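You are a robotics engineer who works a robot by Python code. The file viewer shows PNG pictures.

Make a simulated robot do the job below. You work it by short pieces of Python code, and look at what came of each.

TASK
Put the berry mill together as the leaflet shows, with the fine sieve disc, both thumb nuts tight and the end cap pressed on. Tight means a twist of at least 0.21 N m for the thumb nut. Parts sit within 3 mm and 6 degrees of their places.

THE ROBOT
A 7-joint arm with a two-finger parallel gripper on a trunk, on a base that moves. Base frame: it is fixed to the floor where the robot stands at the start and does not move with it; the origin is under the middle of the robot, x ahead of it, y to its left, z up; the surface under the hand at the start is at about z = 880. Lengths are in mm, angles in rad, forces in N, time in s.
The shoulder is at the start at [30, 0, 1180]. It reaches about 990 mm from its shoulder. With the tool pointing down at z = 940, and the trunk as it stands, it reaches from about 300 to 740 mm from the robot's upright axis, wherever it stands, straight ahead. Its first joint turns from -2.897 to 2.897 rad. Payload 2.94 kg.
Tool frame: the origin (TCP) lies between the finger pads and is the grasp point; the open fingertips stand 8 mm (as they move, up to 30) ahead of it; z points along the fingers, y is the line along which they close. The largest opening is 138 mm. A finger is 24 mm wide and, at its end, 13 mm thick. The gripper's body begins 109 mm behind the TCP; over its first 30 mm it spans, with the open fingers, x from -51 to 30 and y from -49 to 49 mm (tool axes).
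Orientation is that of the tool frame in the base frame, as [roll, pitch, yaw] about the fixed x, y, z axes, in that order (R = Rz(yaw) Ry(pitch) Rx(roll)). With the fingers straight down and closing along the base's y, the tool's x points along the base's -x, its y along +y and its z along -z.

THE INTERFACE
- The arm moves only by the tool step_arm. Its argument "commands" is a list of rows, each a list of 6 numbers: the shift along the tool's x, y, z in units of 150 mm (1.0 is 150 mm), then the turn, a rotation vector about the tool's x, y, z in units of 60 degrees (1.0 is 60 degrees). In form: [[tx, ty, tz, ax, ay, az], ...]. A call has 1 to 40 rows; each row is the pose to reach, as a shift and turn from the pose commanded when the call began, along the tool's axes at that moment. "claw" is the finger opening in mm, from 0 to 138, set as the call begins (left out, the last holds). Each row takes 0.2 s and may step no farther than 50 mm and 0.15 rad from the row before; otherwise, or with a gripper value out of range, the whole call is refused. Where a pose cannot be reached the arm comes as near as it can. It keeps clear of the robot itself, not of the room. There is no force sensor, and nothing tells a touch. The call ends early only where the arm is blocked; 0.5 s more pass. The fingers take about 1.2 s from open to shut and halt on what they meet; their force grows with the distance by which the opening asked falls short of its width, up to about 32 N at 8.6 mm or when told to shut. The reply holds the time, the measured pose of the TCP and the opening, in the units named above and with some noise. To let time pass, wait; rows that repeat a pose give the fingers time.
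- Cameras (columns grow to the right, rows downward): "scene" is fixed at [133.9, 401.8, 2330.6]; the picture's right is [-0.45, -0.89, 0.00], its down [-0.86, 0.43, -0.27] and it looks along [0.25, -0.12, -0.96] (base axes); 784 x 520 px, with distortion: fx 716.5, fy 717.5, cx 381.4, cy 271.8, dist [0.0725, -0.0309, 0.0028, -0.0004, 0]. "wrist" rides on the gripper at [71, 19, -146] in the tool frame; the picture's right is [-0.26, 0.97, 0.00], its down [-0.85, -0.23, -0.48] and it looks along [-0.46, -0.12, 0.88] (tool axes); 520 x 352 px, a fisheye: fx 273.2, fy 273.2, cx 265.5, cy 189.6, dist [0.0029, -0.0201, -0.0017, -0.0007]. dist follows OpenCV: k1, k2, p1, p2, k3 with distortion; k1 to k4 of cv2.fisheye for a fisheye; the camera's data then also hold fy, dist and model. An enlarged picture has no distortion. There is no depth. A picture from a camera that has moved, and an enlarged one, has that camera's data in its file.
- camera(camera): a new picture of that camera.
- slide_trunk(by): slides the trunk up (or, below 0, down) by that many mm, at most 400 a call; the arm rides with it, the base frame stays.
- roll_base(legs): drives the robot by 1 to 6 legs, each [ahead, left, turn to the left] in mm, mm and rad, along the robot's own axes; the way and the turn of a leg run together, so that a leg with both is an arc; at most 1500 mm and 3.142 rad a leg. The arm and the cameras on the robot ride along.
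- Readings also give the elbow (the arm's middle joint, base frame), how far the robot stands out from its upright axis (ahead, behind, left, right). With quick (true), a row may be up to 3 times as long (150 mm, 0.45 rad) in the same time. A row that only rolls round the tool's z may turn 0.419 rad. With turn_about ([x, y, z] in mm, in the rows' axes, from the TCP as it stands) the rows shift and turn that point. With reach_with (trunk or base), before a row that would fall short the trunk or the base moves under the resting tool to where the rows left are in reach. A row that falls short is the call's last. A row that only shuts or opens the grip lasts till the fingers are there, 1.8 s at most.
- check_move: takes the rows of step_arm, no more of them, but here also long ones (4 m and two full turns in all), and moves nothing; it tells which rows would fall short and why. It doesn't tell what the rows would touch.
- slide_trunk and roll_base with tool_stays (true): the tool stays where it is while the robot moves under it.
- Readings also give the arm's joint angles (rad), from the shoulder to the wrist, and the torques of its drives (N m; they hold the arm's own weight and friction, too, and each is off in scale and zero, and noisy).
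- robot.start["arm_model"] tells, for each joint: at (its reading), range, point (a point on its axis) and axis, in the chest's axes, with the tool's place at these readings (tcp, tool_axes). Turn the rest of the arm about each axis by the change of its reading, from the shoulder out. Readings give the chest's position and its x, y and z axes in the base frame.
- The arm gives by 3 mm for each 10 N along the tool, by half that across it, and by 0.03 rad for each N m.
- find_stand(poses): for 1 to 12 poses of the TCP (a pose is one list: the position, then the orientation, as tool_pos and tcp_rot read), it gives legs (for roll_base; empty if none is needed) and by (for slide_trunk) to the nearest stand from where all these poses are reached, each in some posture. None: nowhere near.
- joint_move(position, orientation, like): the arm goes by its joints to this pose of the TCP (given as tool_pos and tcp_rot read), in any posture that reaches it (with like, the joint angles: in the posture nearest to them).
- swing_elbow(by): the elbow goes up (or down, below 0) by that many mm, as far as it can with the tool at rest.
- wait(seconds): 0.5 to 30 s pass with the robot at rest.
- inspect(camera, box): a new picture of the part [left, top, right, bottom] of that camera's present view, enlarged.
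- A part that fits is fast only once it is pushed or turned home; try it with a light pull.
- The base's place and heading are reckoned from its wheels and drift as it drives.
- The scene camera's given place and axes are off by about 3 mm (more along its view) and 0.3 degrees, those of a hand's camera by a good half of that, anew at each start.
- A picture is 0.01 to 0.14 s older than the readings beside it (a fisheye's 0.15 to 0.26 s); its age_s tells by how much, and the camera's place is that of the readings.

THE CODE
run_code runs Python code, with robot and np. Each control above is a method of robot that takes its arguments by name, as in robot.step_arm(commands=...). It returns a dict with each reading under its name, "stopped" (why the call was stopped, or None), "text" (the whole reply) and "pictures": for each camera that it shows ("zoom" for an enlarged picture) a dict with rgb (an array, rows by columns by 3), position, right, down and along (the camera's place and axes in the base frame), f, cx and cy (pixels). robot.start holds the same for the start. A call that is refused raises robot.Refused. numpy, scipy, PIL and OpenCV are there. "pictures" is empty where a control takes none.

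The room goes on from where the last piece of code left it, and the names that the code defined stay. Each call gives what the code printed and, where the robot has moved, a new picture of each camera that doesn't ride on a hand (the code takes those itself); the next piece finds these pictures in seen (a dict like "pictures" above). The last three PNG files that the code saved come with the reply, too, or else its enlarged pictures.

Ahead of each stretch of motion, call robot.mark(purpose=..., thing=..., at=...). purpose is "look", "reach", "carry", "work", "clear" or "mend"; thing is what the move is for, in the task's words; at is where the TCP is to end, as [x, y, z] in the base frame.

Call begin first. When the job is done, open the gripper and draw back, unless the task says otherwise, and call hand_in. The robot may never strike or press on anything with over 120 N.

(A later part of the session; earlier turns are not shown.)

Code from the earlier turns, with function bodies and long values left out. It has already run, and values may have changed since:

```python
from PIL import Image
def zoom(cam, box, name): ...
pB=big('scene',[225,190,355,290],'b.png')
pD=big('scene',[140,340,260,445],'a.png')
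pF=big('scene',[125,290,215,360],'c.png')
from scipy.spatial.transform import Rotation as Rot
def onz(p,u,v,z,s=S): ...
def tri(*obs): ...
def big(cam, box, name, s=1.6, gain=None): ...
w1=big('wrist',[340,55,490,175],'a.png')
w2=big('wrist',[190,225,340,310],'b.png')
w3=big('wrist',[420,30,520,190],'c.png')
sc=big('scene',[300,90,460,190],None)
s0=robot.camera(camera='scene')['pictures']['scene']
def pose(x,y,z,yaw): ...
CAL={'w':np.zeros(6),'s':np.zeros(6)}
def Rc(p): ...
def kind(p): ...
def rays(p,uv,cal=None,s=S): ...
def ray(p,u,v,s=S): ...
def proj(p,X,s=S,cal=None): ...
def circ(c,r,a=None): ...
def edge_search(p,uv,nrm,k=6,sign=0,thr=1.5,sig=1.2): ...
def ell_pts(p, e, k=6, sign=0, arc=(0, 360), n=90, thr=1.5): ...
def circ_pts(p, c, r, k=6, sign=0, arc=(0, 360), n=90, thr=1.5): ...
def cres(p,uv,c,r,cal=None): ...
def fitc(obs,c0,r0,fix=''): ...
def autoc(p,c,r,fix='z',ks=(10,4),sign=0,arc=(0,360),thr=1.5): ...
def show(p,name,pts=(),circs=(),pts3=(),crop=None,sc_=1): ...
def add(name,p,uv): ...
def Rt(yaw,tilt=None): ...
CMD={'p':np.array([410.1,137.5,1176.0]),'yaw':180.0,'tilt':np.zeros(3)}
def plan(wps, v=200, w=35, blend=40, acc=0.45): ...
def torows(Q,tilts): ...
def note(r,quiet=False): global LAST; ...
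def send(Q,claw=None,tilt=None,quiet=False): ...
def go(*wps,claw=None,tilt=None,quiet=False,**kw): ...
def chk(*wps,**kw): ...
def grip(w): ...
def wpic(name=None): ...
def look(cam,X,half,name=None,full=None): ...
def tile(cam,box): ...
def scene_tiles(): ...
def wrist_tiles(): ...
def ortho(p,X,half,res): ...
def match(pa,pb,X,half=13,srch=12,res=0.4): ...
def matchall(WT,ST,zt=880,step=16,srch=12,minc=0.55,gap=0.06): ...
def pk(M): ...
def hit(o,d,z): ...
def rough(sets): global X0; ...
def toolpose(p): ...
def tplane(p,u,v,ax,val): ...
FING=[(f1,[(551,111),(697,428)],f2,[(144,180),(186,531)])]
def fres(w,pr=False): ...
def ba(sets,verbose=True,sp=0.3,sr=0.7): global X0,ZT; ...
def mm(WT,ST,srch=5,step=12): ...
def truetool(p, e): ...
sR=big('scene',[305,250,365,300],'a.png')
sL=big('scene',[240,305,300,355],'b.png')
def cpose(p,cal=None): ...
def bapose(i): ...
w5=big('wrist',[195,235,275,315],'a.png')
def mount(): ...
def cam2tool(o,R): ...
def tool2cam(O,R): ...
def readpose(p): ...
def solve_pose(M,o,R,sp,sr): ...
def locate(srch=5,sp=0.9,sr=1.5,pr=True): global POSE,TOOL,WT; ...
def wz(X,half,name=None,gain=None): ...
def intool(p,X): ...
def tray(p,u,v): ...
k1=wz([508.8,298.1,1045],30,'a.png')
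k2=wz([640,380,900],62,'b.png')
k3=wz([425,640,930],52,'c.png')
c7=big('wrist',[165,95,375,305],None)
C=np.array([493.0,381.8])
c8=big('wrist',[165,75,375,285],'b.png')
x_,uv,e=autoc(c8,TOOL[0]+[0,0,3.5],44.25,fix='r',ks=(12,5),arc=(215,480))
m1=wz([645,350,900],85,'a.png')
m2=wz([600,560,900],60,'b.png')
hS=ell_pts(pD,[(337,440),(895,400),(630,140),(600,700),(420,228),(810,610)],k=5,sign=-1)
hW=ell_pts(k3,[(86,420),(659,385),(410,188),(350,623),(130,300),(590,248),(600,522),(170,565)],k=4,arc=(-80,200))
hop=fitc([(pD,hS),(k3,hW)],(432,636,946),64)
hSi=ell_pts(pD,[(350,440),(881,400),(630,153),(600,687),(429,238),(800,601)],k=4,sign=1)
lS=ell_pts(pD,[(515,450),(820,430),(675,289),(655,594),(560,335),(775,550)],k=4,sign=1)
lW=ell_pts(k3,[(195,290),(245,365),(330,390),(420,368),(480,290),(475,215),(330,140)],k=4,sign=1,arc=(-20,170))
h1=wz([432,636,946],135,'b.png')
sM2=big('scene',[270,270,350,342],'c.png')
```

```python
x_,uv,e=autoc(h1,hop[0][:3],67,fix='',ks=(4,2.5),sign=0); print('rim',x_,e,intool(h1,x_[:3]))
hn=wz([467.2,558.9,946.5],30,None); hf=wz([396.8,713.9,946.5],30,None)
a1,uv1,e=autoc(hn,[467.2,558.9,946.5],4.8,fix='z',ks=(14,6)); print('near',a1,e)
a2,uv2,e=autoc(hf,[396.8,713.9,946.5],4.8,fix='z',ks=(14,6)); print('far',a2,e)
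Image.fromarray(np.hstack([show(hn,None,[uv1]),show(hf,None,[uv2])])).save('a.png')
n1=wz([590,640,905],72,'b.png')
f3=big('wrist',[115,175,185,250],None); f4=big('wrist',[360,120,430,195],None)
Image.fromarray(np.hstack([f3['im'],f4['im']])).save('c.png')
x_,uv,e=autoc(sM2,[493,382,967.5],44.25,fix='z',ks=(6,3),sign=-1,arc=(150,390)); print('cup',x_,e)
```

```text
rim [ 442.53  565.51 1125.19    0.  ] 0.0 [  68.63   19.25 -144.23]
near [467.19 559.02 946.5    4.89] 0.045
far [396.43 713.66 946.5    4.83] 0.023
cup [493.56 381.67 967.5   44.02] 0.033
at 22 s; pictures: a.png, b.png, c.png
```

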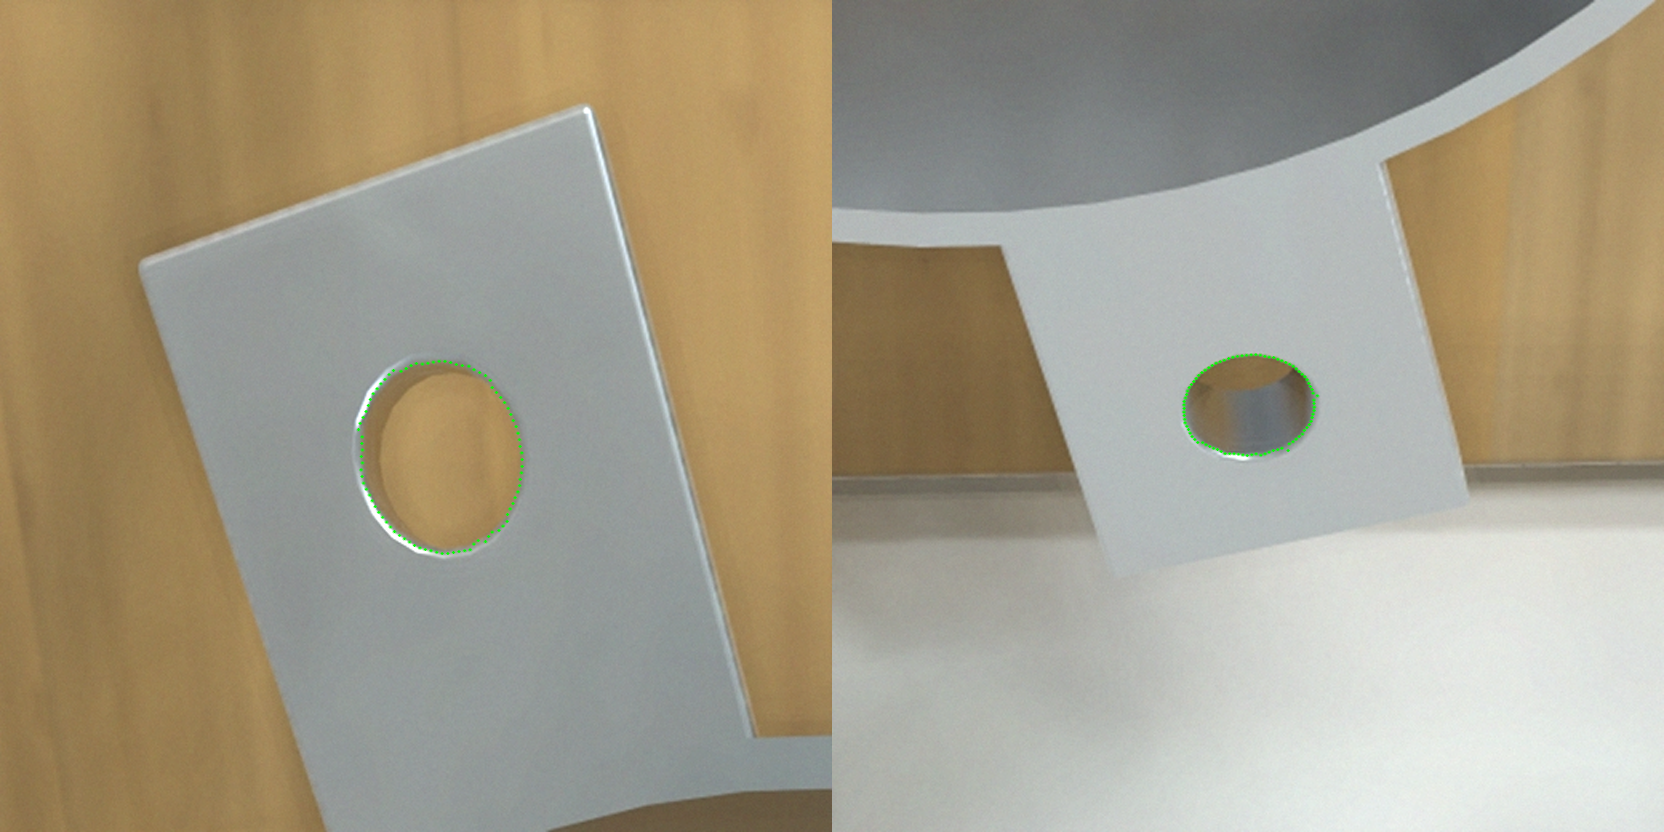

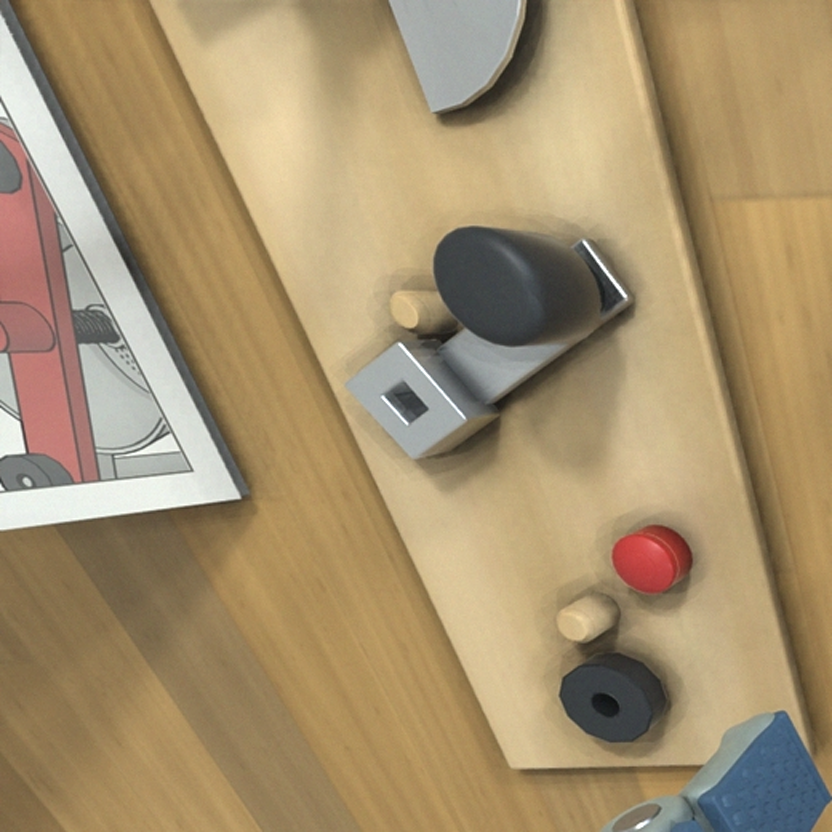

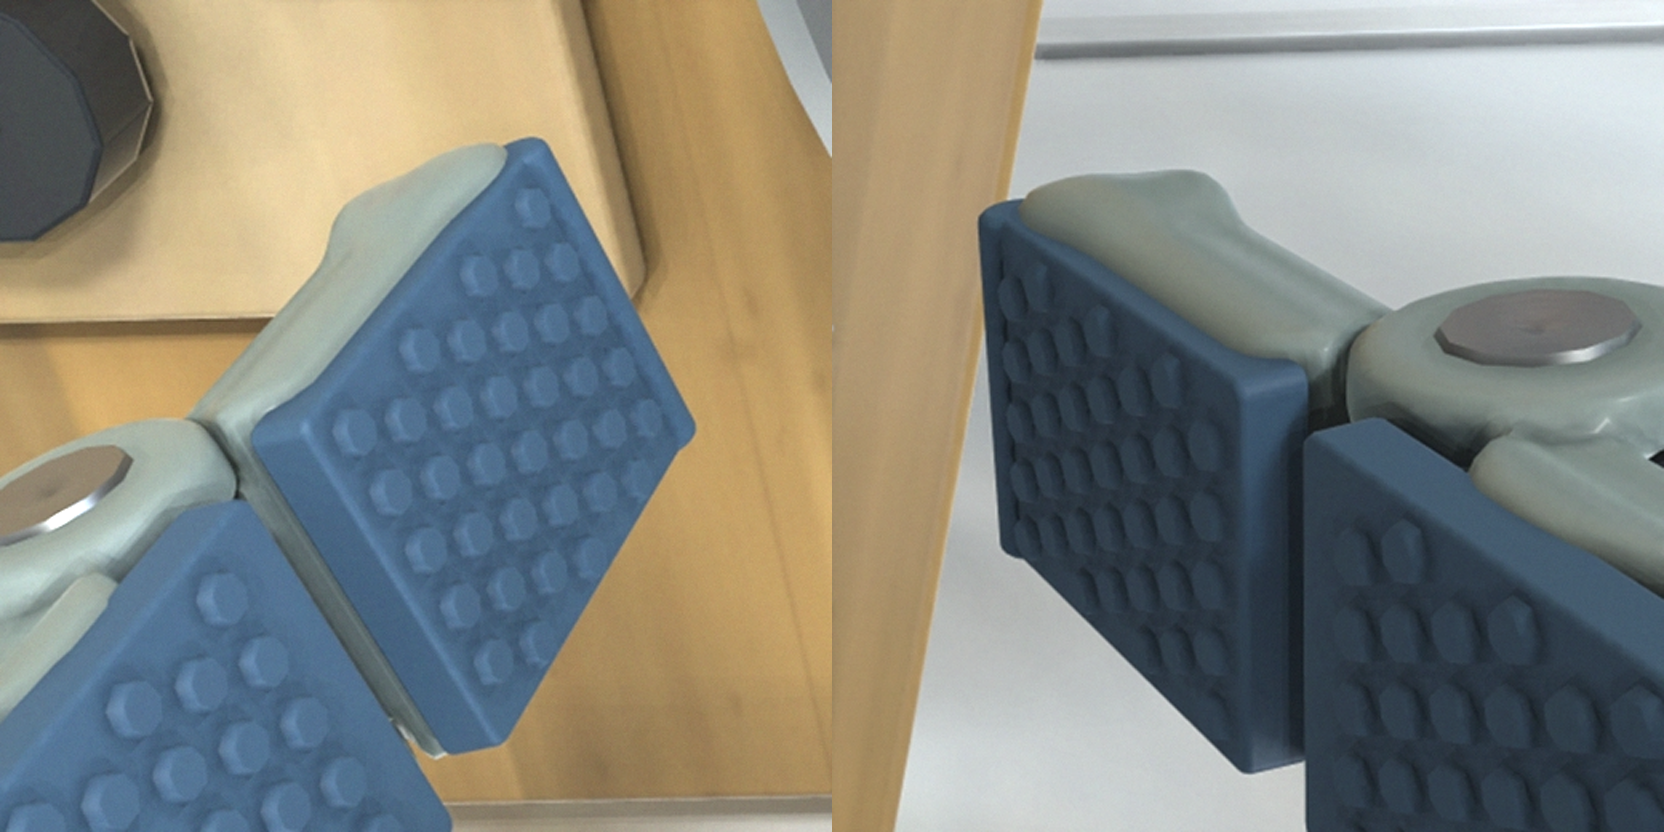

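```python
FING.append((f3,[(542,137),(699,435)],f4,[(977-832,211),(1001-832,556)]))
print(fres(CAL['w'],True))
def drift():
    e=(Rot.from_matrix(TOOL[1])*Rt(CMD['yaw'],CMD['tilt']).inv()).as_rotvec()
    return TOOL[0]-CMD['p'],np.degrees(e[2]),e
dp,dy,e=drift()
T=np.array([431.85,636.33,941.0])-dp; yw=294.59-dy
print(T,yw)
robot.mark(purpose='reach',thing='hopper',at=[float(v) for v in T])
r=go((T[0],T[1],962,yw),(*T,yw,50),v=90,blend=6)
locate(); h2=wz([432,636,946],150,'a.png')
x_,uv,e=autoc(h2,hop[0][:3],67,fix='zr',ks=(5,2.5),sign=0); print('rim',x_,e,intool(h2,x_[:3]))
```

```text
[[ 12.   -55.26  12.95]
 [-12.   -55.38  12.7 ]
 [ 12.    55.37  12.8 ]
 [-12.    55.35  13.12]]
[[ 12.   -68.3    2.54]
 [-12.   -68.37   2.47]
 [ 12.    68.21   2.17]
 [-12.    68.04   1.84]]
[ 0.19 -0.34 -0.05 -0.88  1.26  0.29]
[431.37 636.59 940.05] 294.83059915139575
t 23.4 stop None cmd [431.37 636.59 940.05] 294.8 | pos-cmd [-2.77 -2.09  1.95] rot err mrad [ 4. -2. -1.] w 138.1
   q [-0.611, 0.634, 0.227, 1.796, -0.202, 0.73, -1.054] tau [-0.04, -21.93, 0.32, -5.44, -0.29, -0.12, 0.12]
located: n 178 inl 160 corr [ 1.94 -2.31  1.04  1.32  0.66 -2.31] sd [0.09 0.1  0.06 0.4  0.34 0.12]
   tool [432.75 636.5  941.73] tool-cmd [ 1.38 -0.1   1.67] rot-cmd mrad [ 1.9  -4.05 -3.36]
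rim [431.87 636.53 946.54  67.  ] 0.108 [-0.4   0.77 -4.82]
at 23 s; pictures: scene, a.png
```

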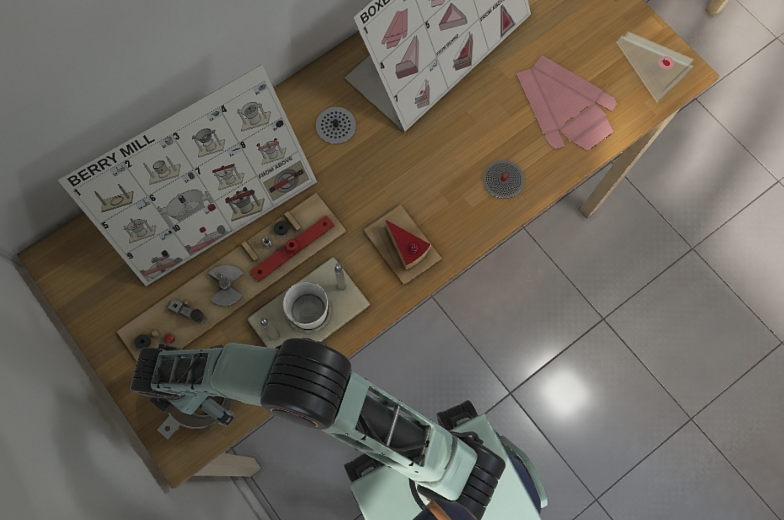

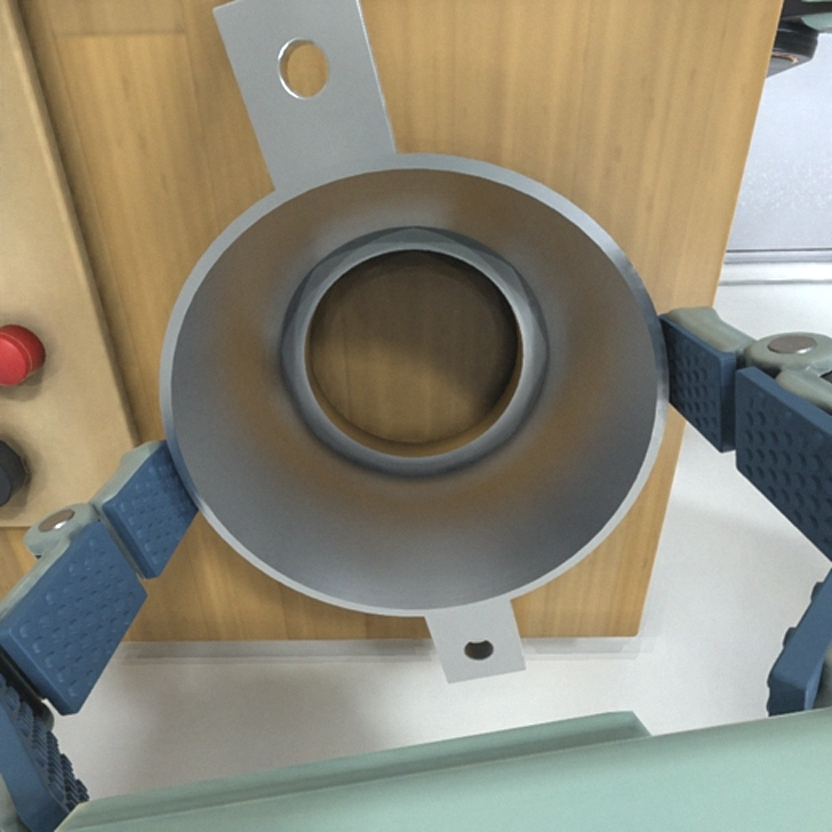

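```python
p_=CMD['p']+[-0.7,-0.2,-6]
r=go((*p_,CMD['yaw']),v=40)
r=grip(126)
locate(); 
def ears(zt=None,guess=None,name=None):
    out=[];ims=[]
    O,R=TOOL
    for sx in (85,-85):
        g=O+R@np.array([sx,0,zt]); p=wz(g,30)
        a,uv,e=autoc(p,g,4.85,fix='z',ks=(30,12,6)); out.append(a); ims.append(show(p,None,[uv]))
        print('hole',a,e,'tool',intool(p,a[:3]))
    if name: Image.fromarray(np.hstack(ims)).save(name)
    return out
EA=ears(TOOL[0][2]-946.5,name='a.png')
```

```text
t 24.2 stop None cmd [430.67 636.39 934.05] 294.8 | pos-cmd [-3.57 -1.69  2.45] rot err mrad [ 2. -3. -1.] w 138.1
   q [-0.614, 0.644, 0.223, 1.801, -0.208, 0.714, -1.049] tau [0.16, -22.36, 0.84, -6.29, -0.26, 0.09, 0.06]
t 25.2 stop None cmd [430.67 636.39 934.05] 294.8 | pos-cmd [-3.37 -1.49  2.85] rot err mrad [ 4. -8.  0.] w 133.1
   q [-0.614, 0.642, 0.223, 1.801, -0.208, 0.714, -1.049] tau [0.69, -21.98, 0.39, -5.87, -0.04, 0.17, 0.03]
located: n 179 inl 161 corr [ 1.73 -2.65  0.15  0.94 -0.62 -1.57] sd [0.09 0.1  0.07 0.42 0.37 0.13]
   tool [431.8  636.25 935.38] tool-cmd [ 1.13 -0.14  1.32] rot-cmd mrad [ 2.6  -4.69 -2.82]
hole [467.31 559.   946.47   4.93] 0.051 tool [ 85.02  -0.09 -11.12]
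hole [396.52 713.76 946.53   4.83] 0.036 tool [-85.16  -0.35 -11.12]
at 25 s; pictures: scene, a.png
```

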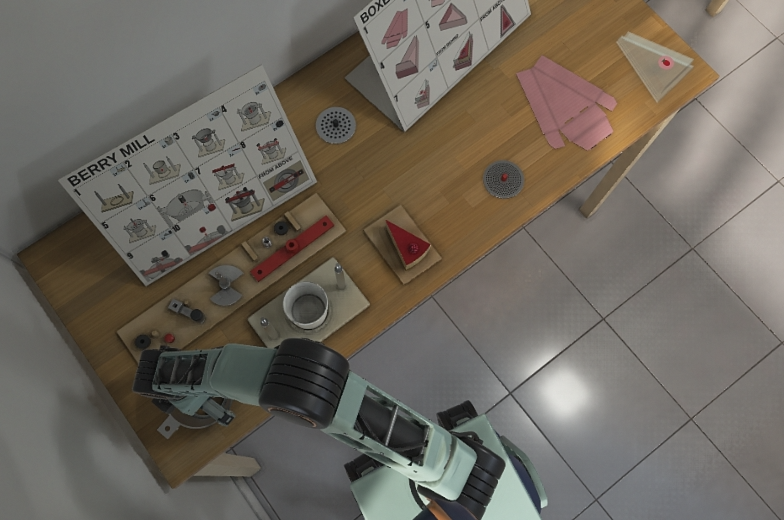

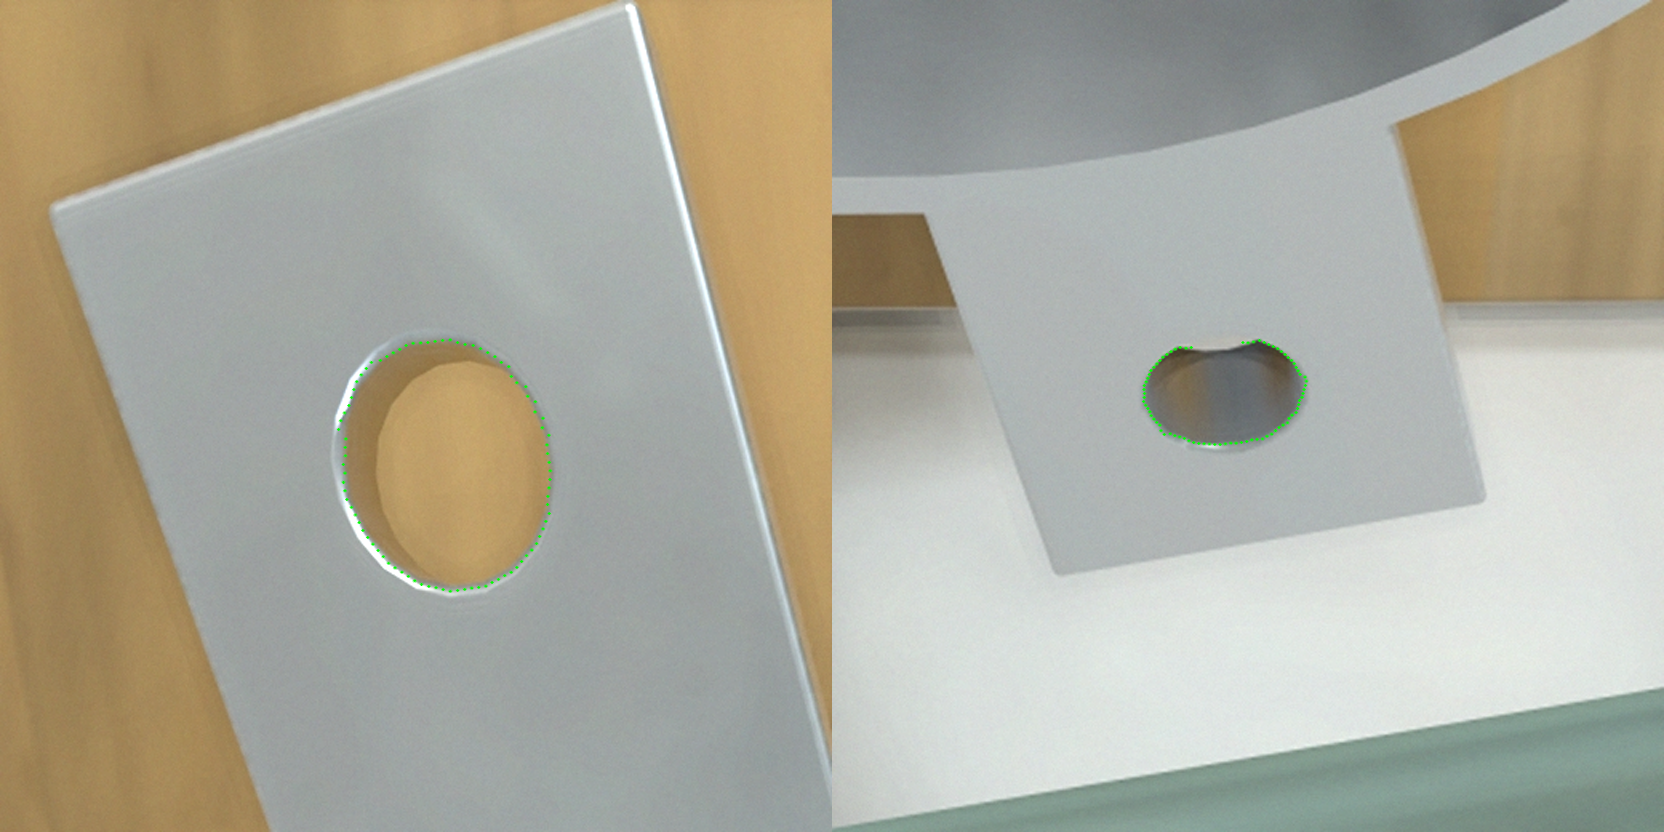

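```python
SR=np.array([508.8,298.2]); SL=np.array([477.3,465.2]); C=(SR+SL)/2; YS=np.degrees(np.arctan2(*(SR-SL)[::-1]))%360; print(C,YS)
robot.mark(purpose='carry',thing='hopper',at=[493,381.7,1026])
r=go((432,634,1140,294),(C[0]-0.5,C[1],1140,YS),(C[0]-0.5,C[1],1062,YS,110),blend=45,v=180)
locate(); W=wpic('b.png')
EA=ears(-11.1,name='a.png')
```

```text
[493.05 381.7 ] 280.6817869483632
t 29.2 stop None cmd [ 492.55  381.7  1062.  ] 280.7 | pos-cmd [-4.85 -3.9   1.  ] rot err mrad [ 4. -1.  3.] w 133.1
   q [-0.133, 0.251, 0.105, 1.974, -0.028, 0.915, -1.506] tau [0.22, -16.79, -0.51, -8.23, -0.1, -0.15, 0.09]
located: n 360 inl 316 corr [ 0.41 -1.77  0.75 -0.5   0.45  0.27] sd [0.06 0.07 0.03 0.11 0.14 0.07]
   tool [ 492.13  380.67 1063.3 ] tool-cmd [-0.42 -1.03  1.3 ] rot-cmd mrad [ 3.32 -0.23  0.67]
hole [ 508.13  297.05 1074.13    4.89] 0.044 tool [ 85.11  -0.18 -11.1 ]
hole [ 476.64  464.4  1074.67    4.84] 0.032 tool [-85.18  -0.37 -11.1 ]
at 29 s; pictures: scene, b.png, a.png
```

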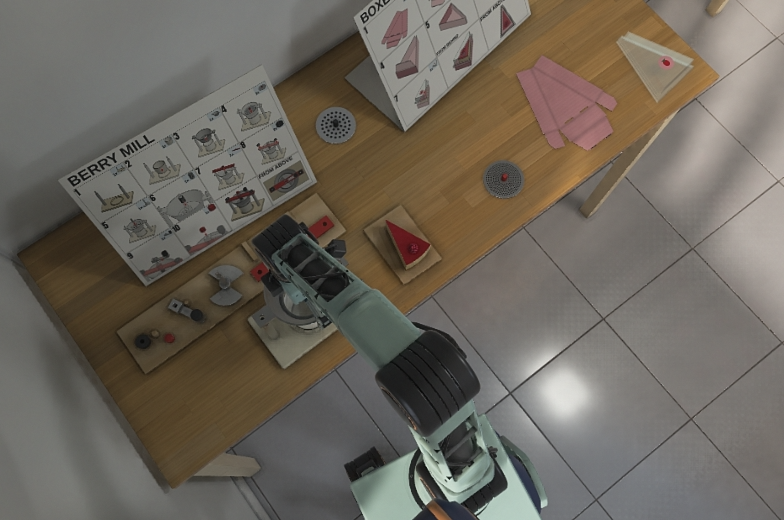

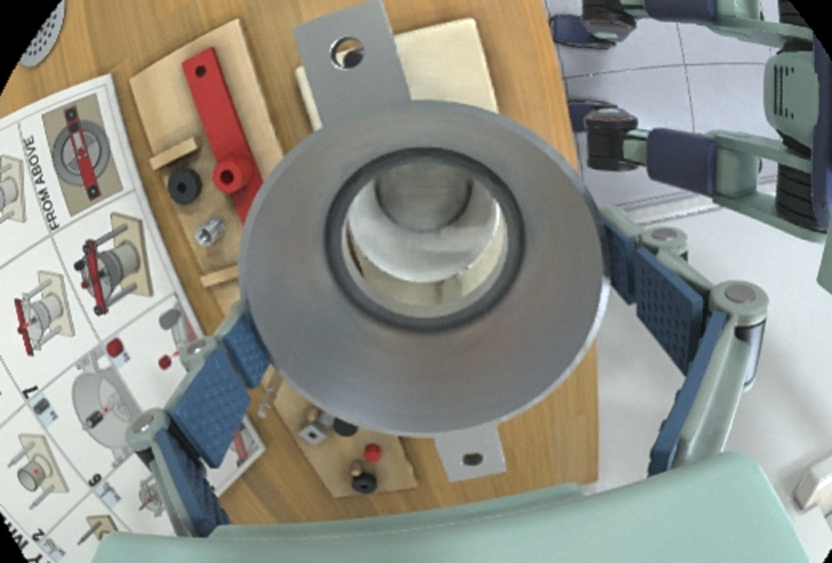

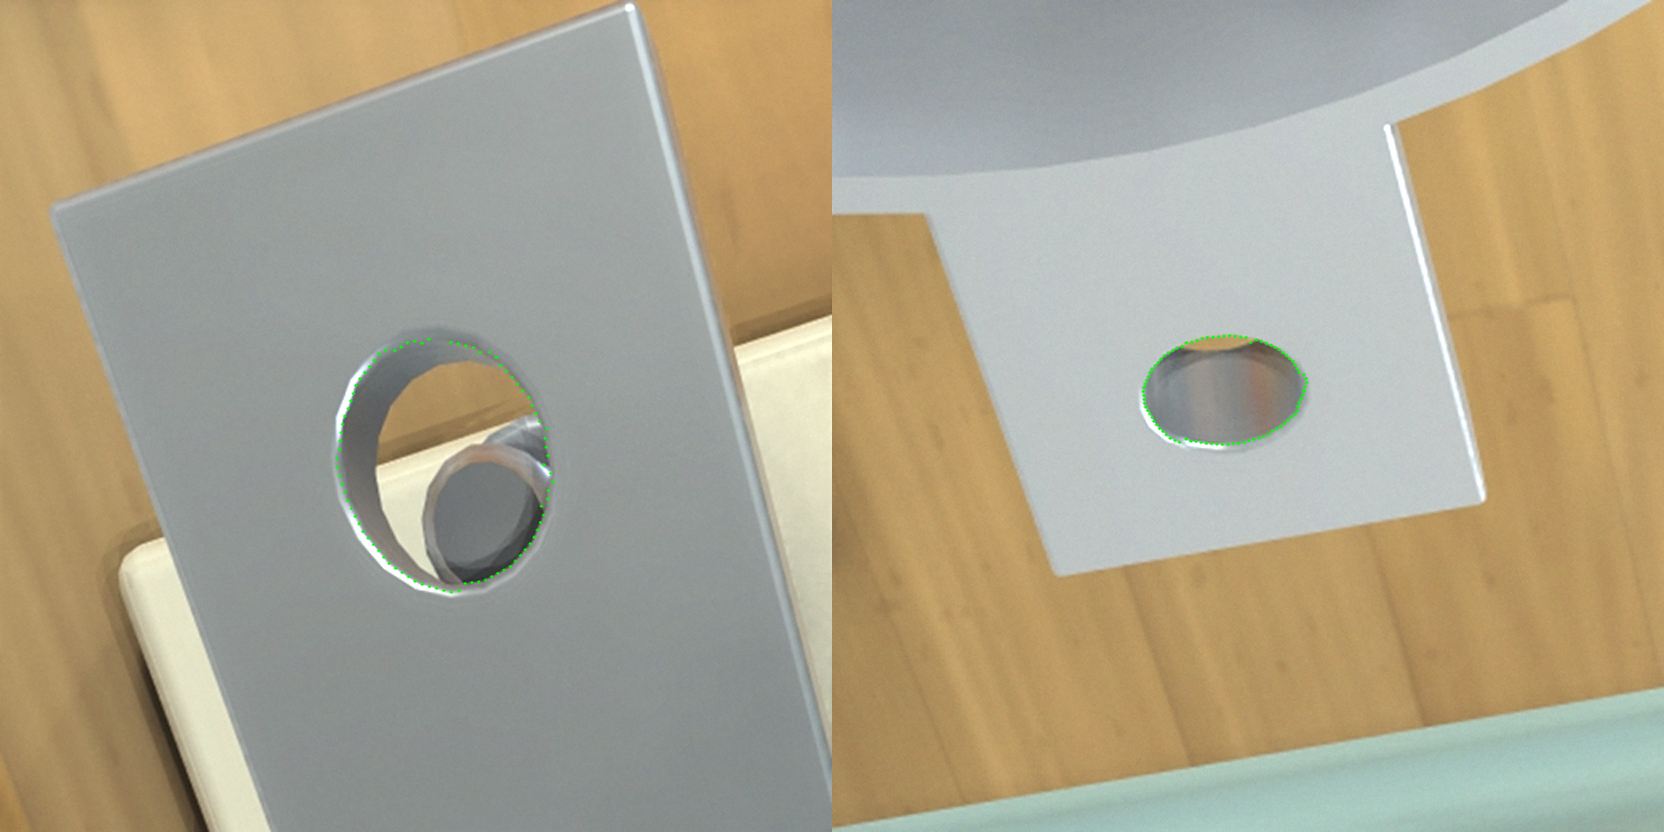

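```python
xy=CMD['p'][:2]+[0.67,1.0]
robot.mark(purpose='carry',thing='hopper',at=[493,381.7,1025])
r=go((*xy,1058,YS,15),(*xy,1048,YS,20),(*xy,1030,YS,40),(*xy,1024,YS,15),blend=2)
locate(); W=wpic('b.png')
EA=ears(-11.1,name='a.png')
sM3=big('scene',[235,305,300,350],'c.png')
```

```text
t 31.5 stop None cmd [ 493.22  382.7  1024.  ] 280.7 | pos-cmd [-3.22 -2.    1.3 ] rot err mrad [ 6. -4.  1.] w 133.1
   q [-0.178, 0.314, 0.058, 2.009, -0.019, 0.815, -1.511] tau [0.42, -18.0, -0.57, -5.95, -0.27, -0.21, 0.02]
located: n 235 inl 211 corr [ 0.7  -2.05 -0.08  0.23  3.76 -0.6 ] sd [0.07 0.07 0.04 0.13 0.17 0.09]
   tool [ 493.59  382.05 1025.36] tool-cmd [ 0.37 -0.65  1.36] rot-cmd mrad [ 4.51 -1.13  0.16]
hole [ 509.41  298.36 1036.1     5.21] 0.023 tool [ 85.13  -0.04 -11.1 ]
hole [ 477.96  465.99 1036.82    5.12] 0.077 tool [-85.43  -0.23 -11.1 ]
at 32 s; pictures: scene, b.png, a.png, c.png
```

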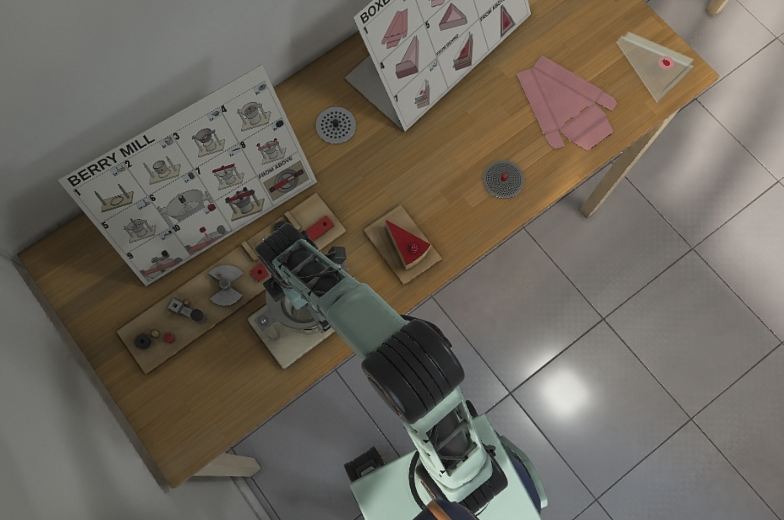

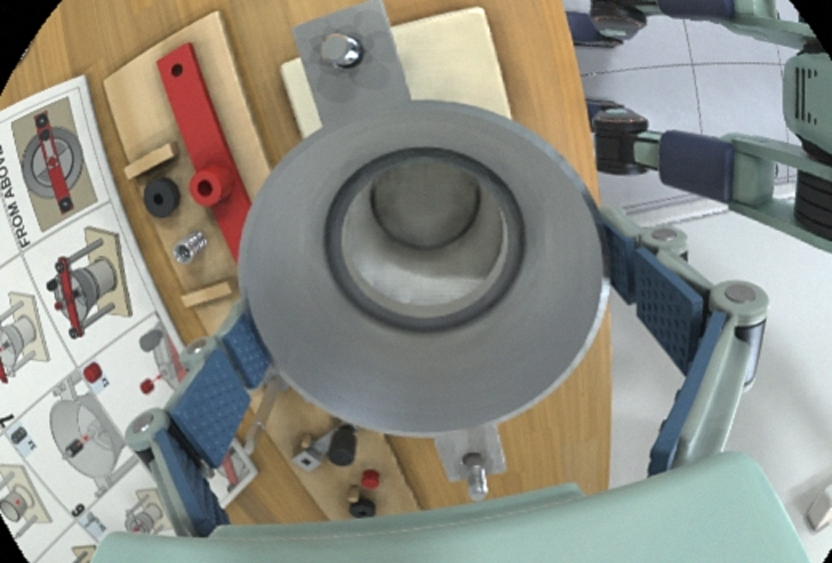

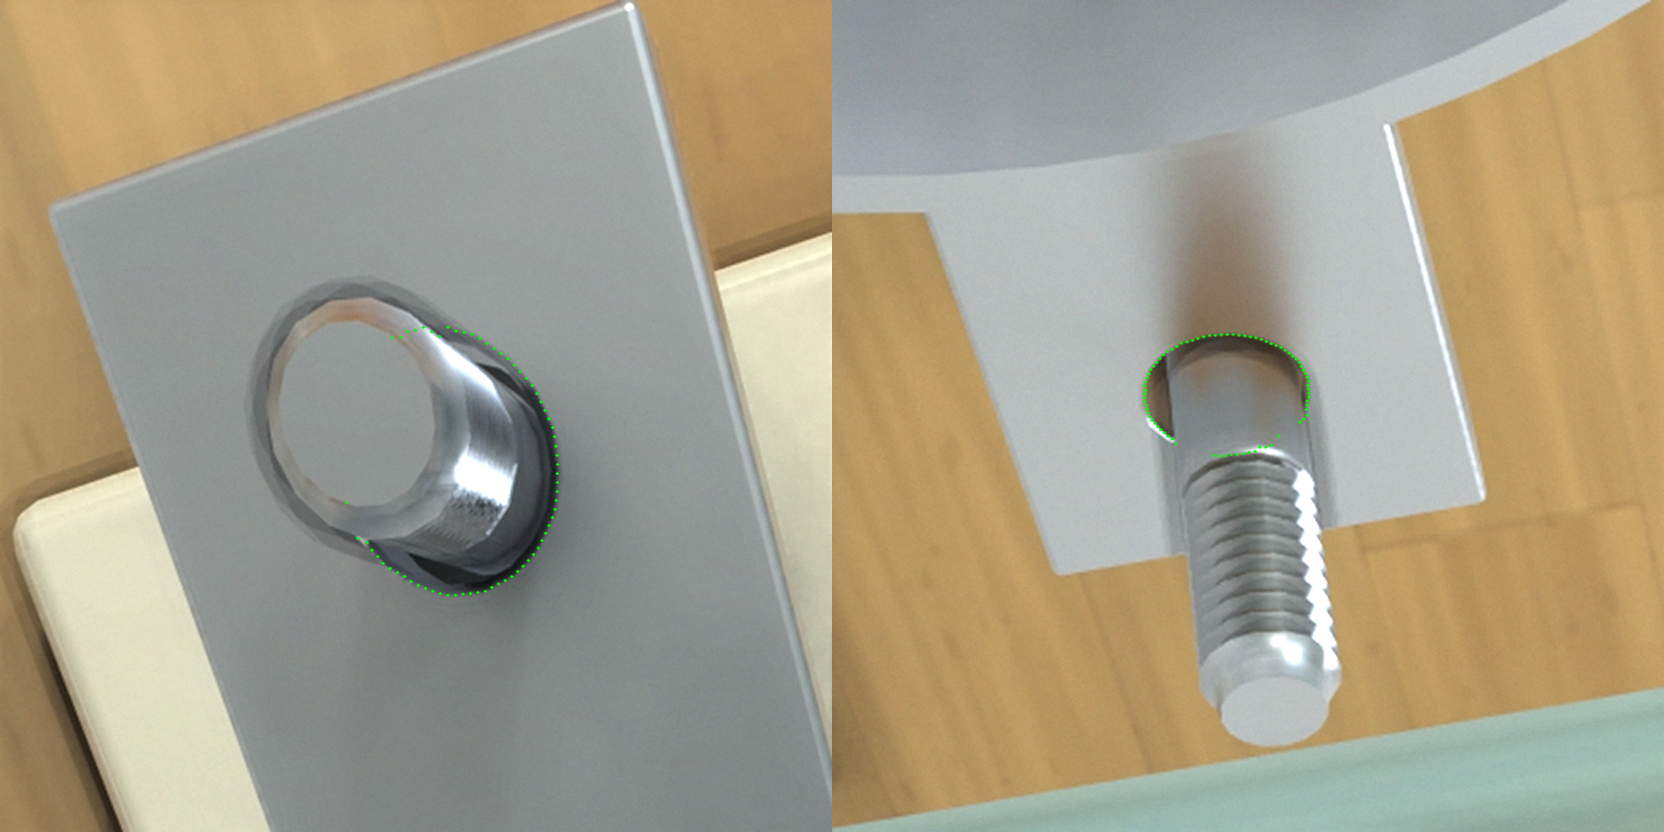

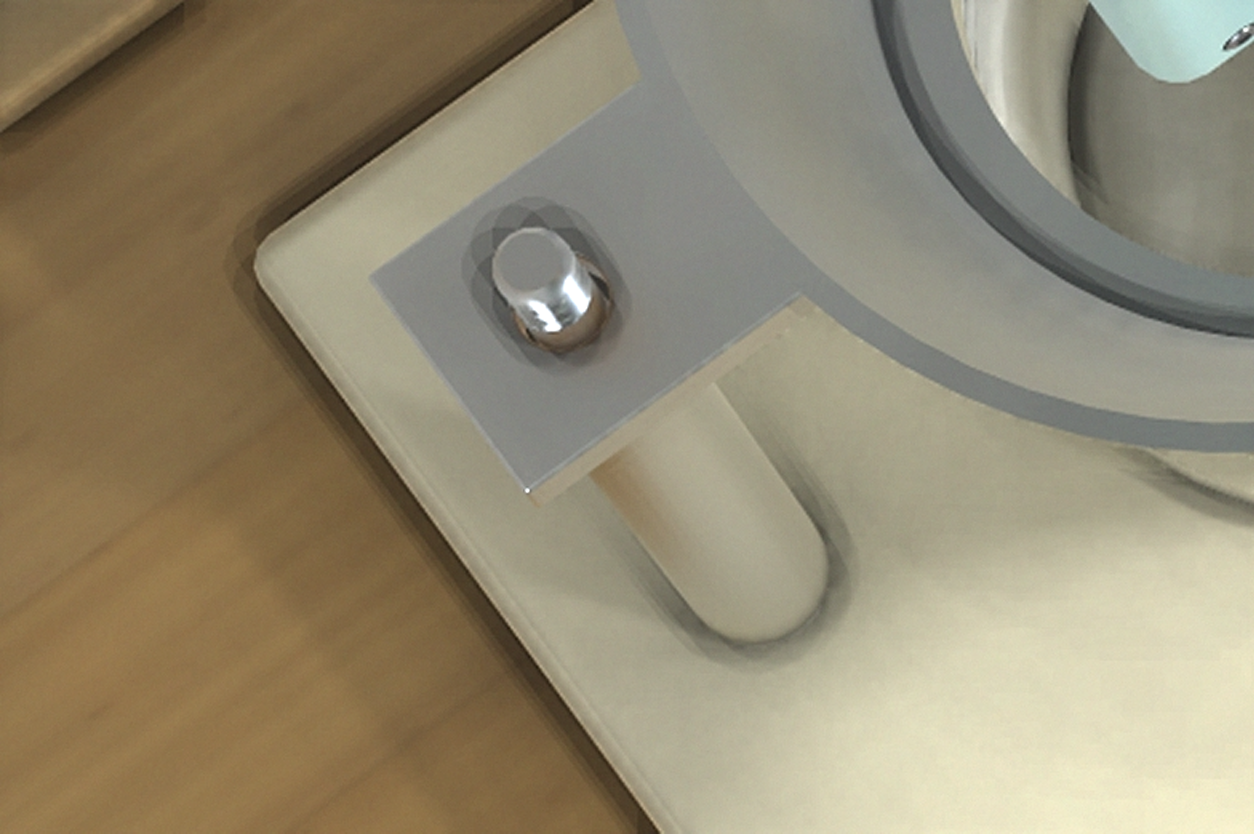

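```python
fd=big('scene',[470,155,540,205],None)
x_,uv,e=autoc(fd,onz(s0,503,180,885,s=1),44,fix='z',ks=(25,8,3),sign=0); print('fine disc',x_,e); FD=x_
show(fd,'a.png',[uv])
print('coarse pin top',tri((sc,278,268),(w2,699,531)),'disc',tri((sc,281,299),(w2,695,497)))
la=big('scene',[255,150,320,205],None)
Image.fromarray(la['im']).save('b.png')
print('L stud top',tri((sL,497,236),(w3,513,705),(wz(TOOL[0]+TOOL[1]@np.array([-85,0,-11.1]),30),1274-832,712)))
```

```text
fine disc [ 571.79 -123.89  885.     44.73] 0.034
coarse pin top (array([855.29, 145.61, 900.13]), [0.01, 0.01]) disc (array([854.77, 146.54, 882.44]), [0.58, 0.58])
L stud top (array([ 477.03,  465.45, 1058.88]), [0.57, 0.94, 0.44])
at 32 s; pictures: a.png, b.png
```

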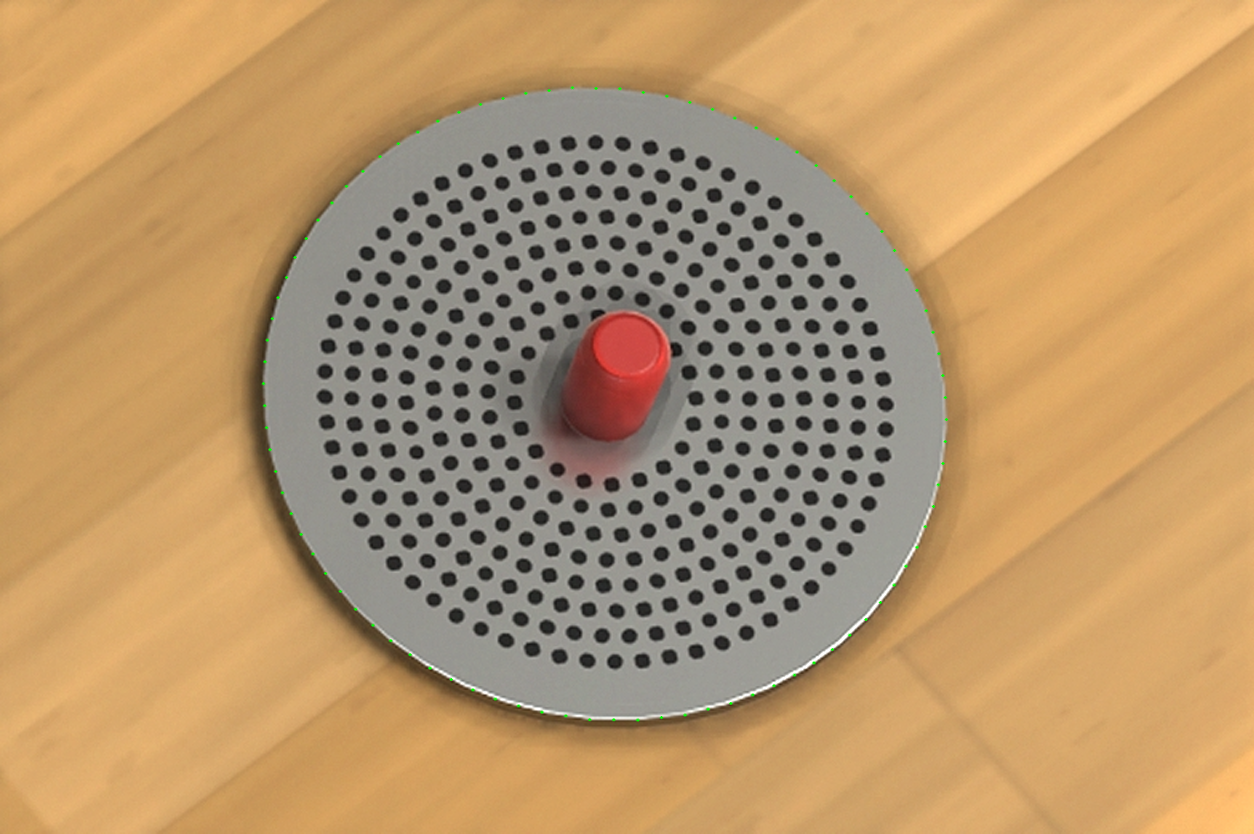

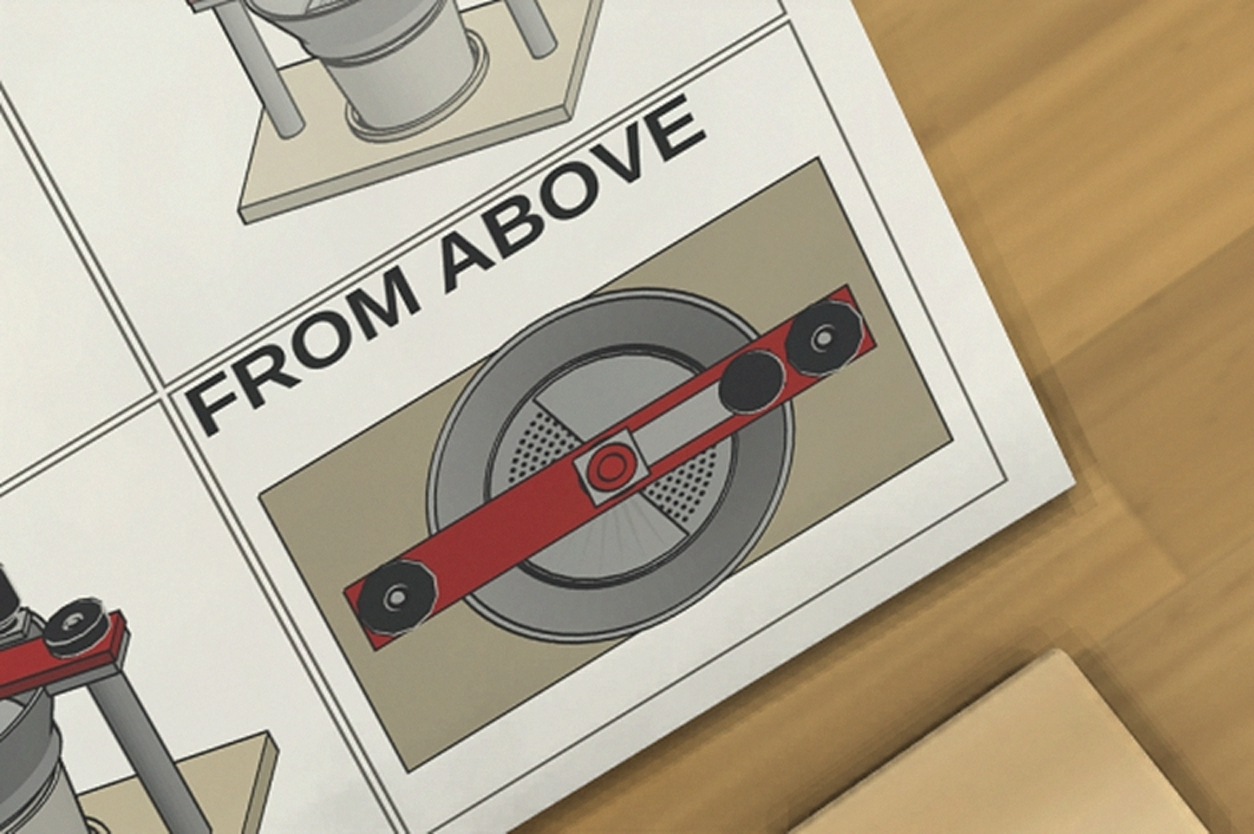

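```python
robot.mark(purpose='clear',thing='hopper',at=[493,375,1085])
r=grip(138)
r=go((*CMD['p'][:2],1060,YS),(496,365,1105,YS-3),blend=20,v=150)
chk((540,150,1105,255),(571.8,-123.9,1010,232),(571.8,-123.9,945,230))
robot.mark(purpose='reach',thing='fine sieve disc',at=[571.8,-123.9,915])
r=go((525,230,1110,265),(571.8,-123.9,1030,232),(571.8,-123.9,945,230,120),blend=80,claw=26)
locate(); W=wpic('a.png')
d1=wz([571.8,-123.9,890],85,'b.png')
sH=big('scene',[245,250,365,355],'c.png')
```

```text
t 32.1 stop None cmd [ 493.22  382.7  1024.  ] 280.7 | pos-cmd [-4.02 -2.7   0.7 ] rot err mrad [ 6. -4.  1.] w 138.2
   q [-0.178, 0.316, 0.058, 2.011, -0.019, 0.812, -1.511] tau [0.37, -16.71, -0.39, -6.6, -0.16, 0.09, 0.03]
t 33.6 stop None cmd [ 496.  365. 1105.] 277.7 | pos-cmd [-3.4 -1.9  1.6] rot err mrad [ 3. -1.  1.] w 138.2
   q [-0.143, 0.194, 0.045, 1.911, -0.007, 1.035, -1.511] tau [-0.18, -15.0, -0.41, -8.08, -0.27, 0.1, 0.09]
every row is in reach
t 37.7 stop None cmd [ 571.8 -123.9  945. ] 230.0 | pos-cmd [-2.3 -1.2  0. ] rot err mrad [ 6. -7.  6.] w 25.8
   q [0.574, 0.983, -0.243, 1.11, 0.239, 1.075, -1.702] tau [0.76, -28.79, -2.6, -7.73, -0.19, 0.17, 0.04]
located: n 218 inl 206 corr [-1.29 -2.5   0.34  1.79  0.47 -0.19] sd [0.08 0.12 0.09 0.34 0.34 0.25]
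   tool [ 570.24 -123.15  943.45] tool-cmd [-1.56  0.75 -1.55] rot-cmd mrad [ 8.83 -3.92  5.02]
at 38 s; pictures: scene, a.png, b.png, c.png
```

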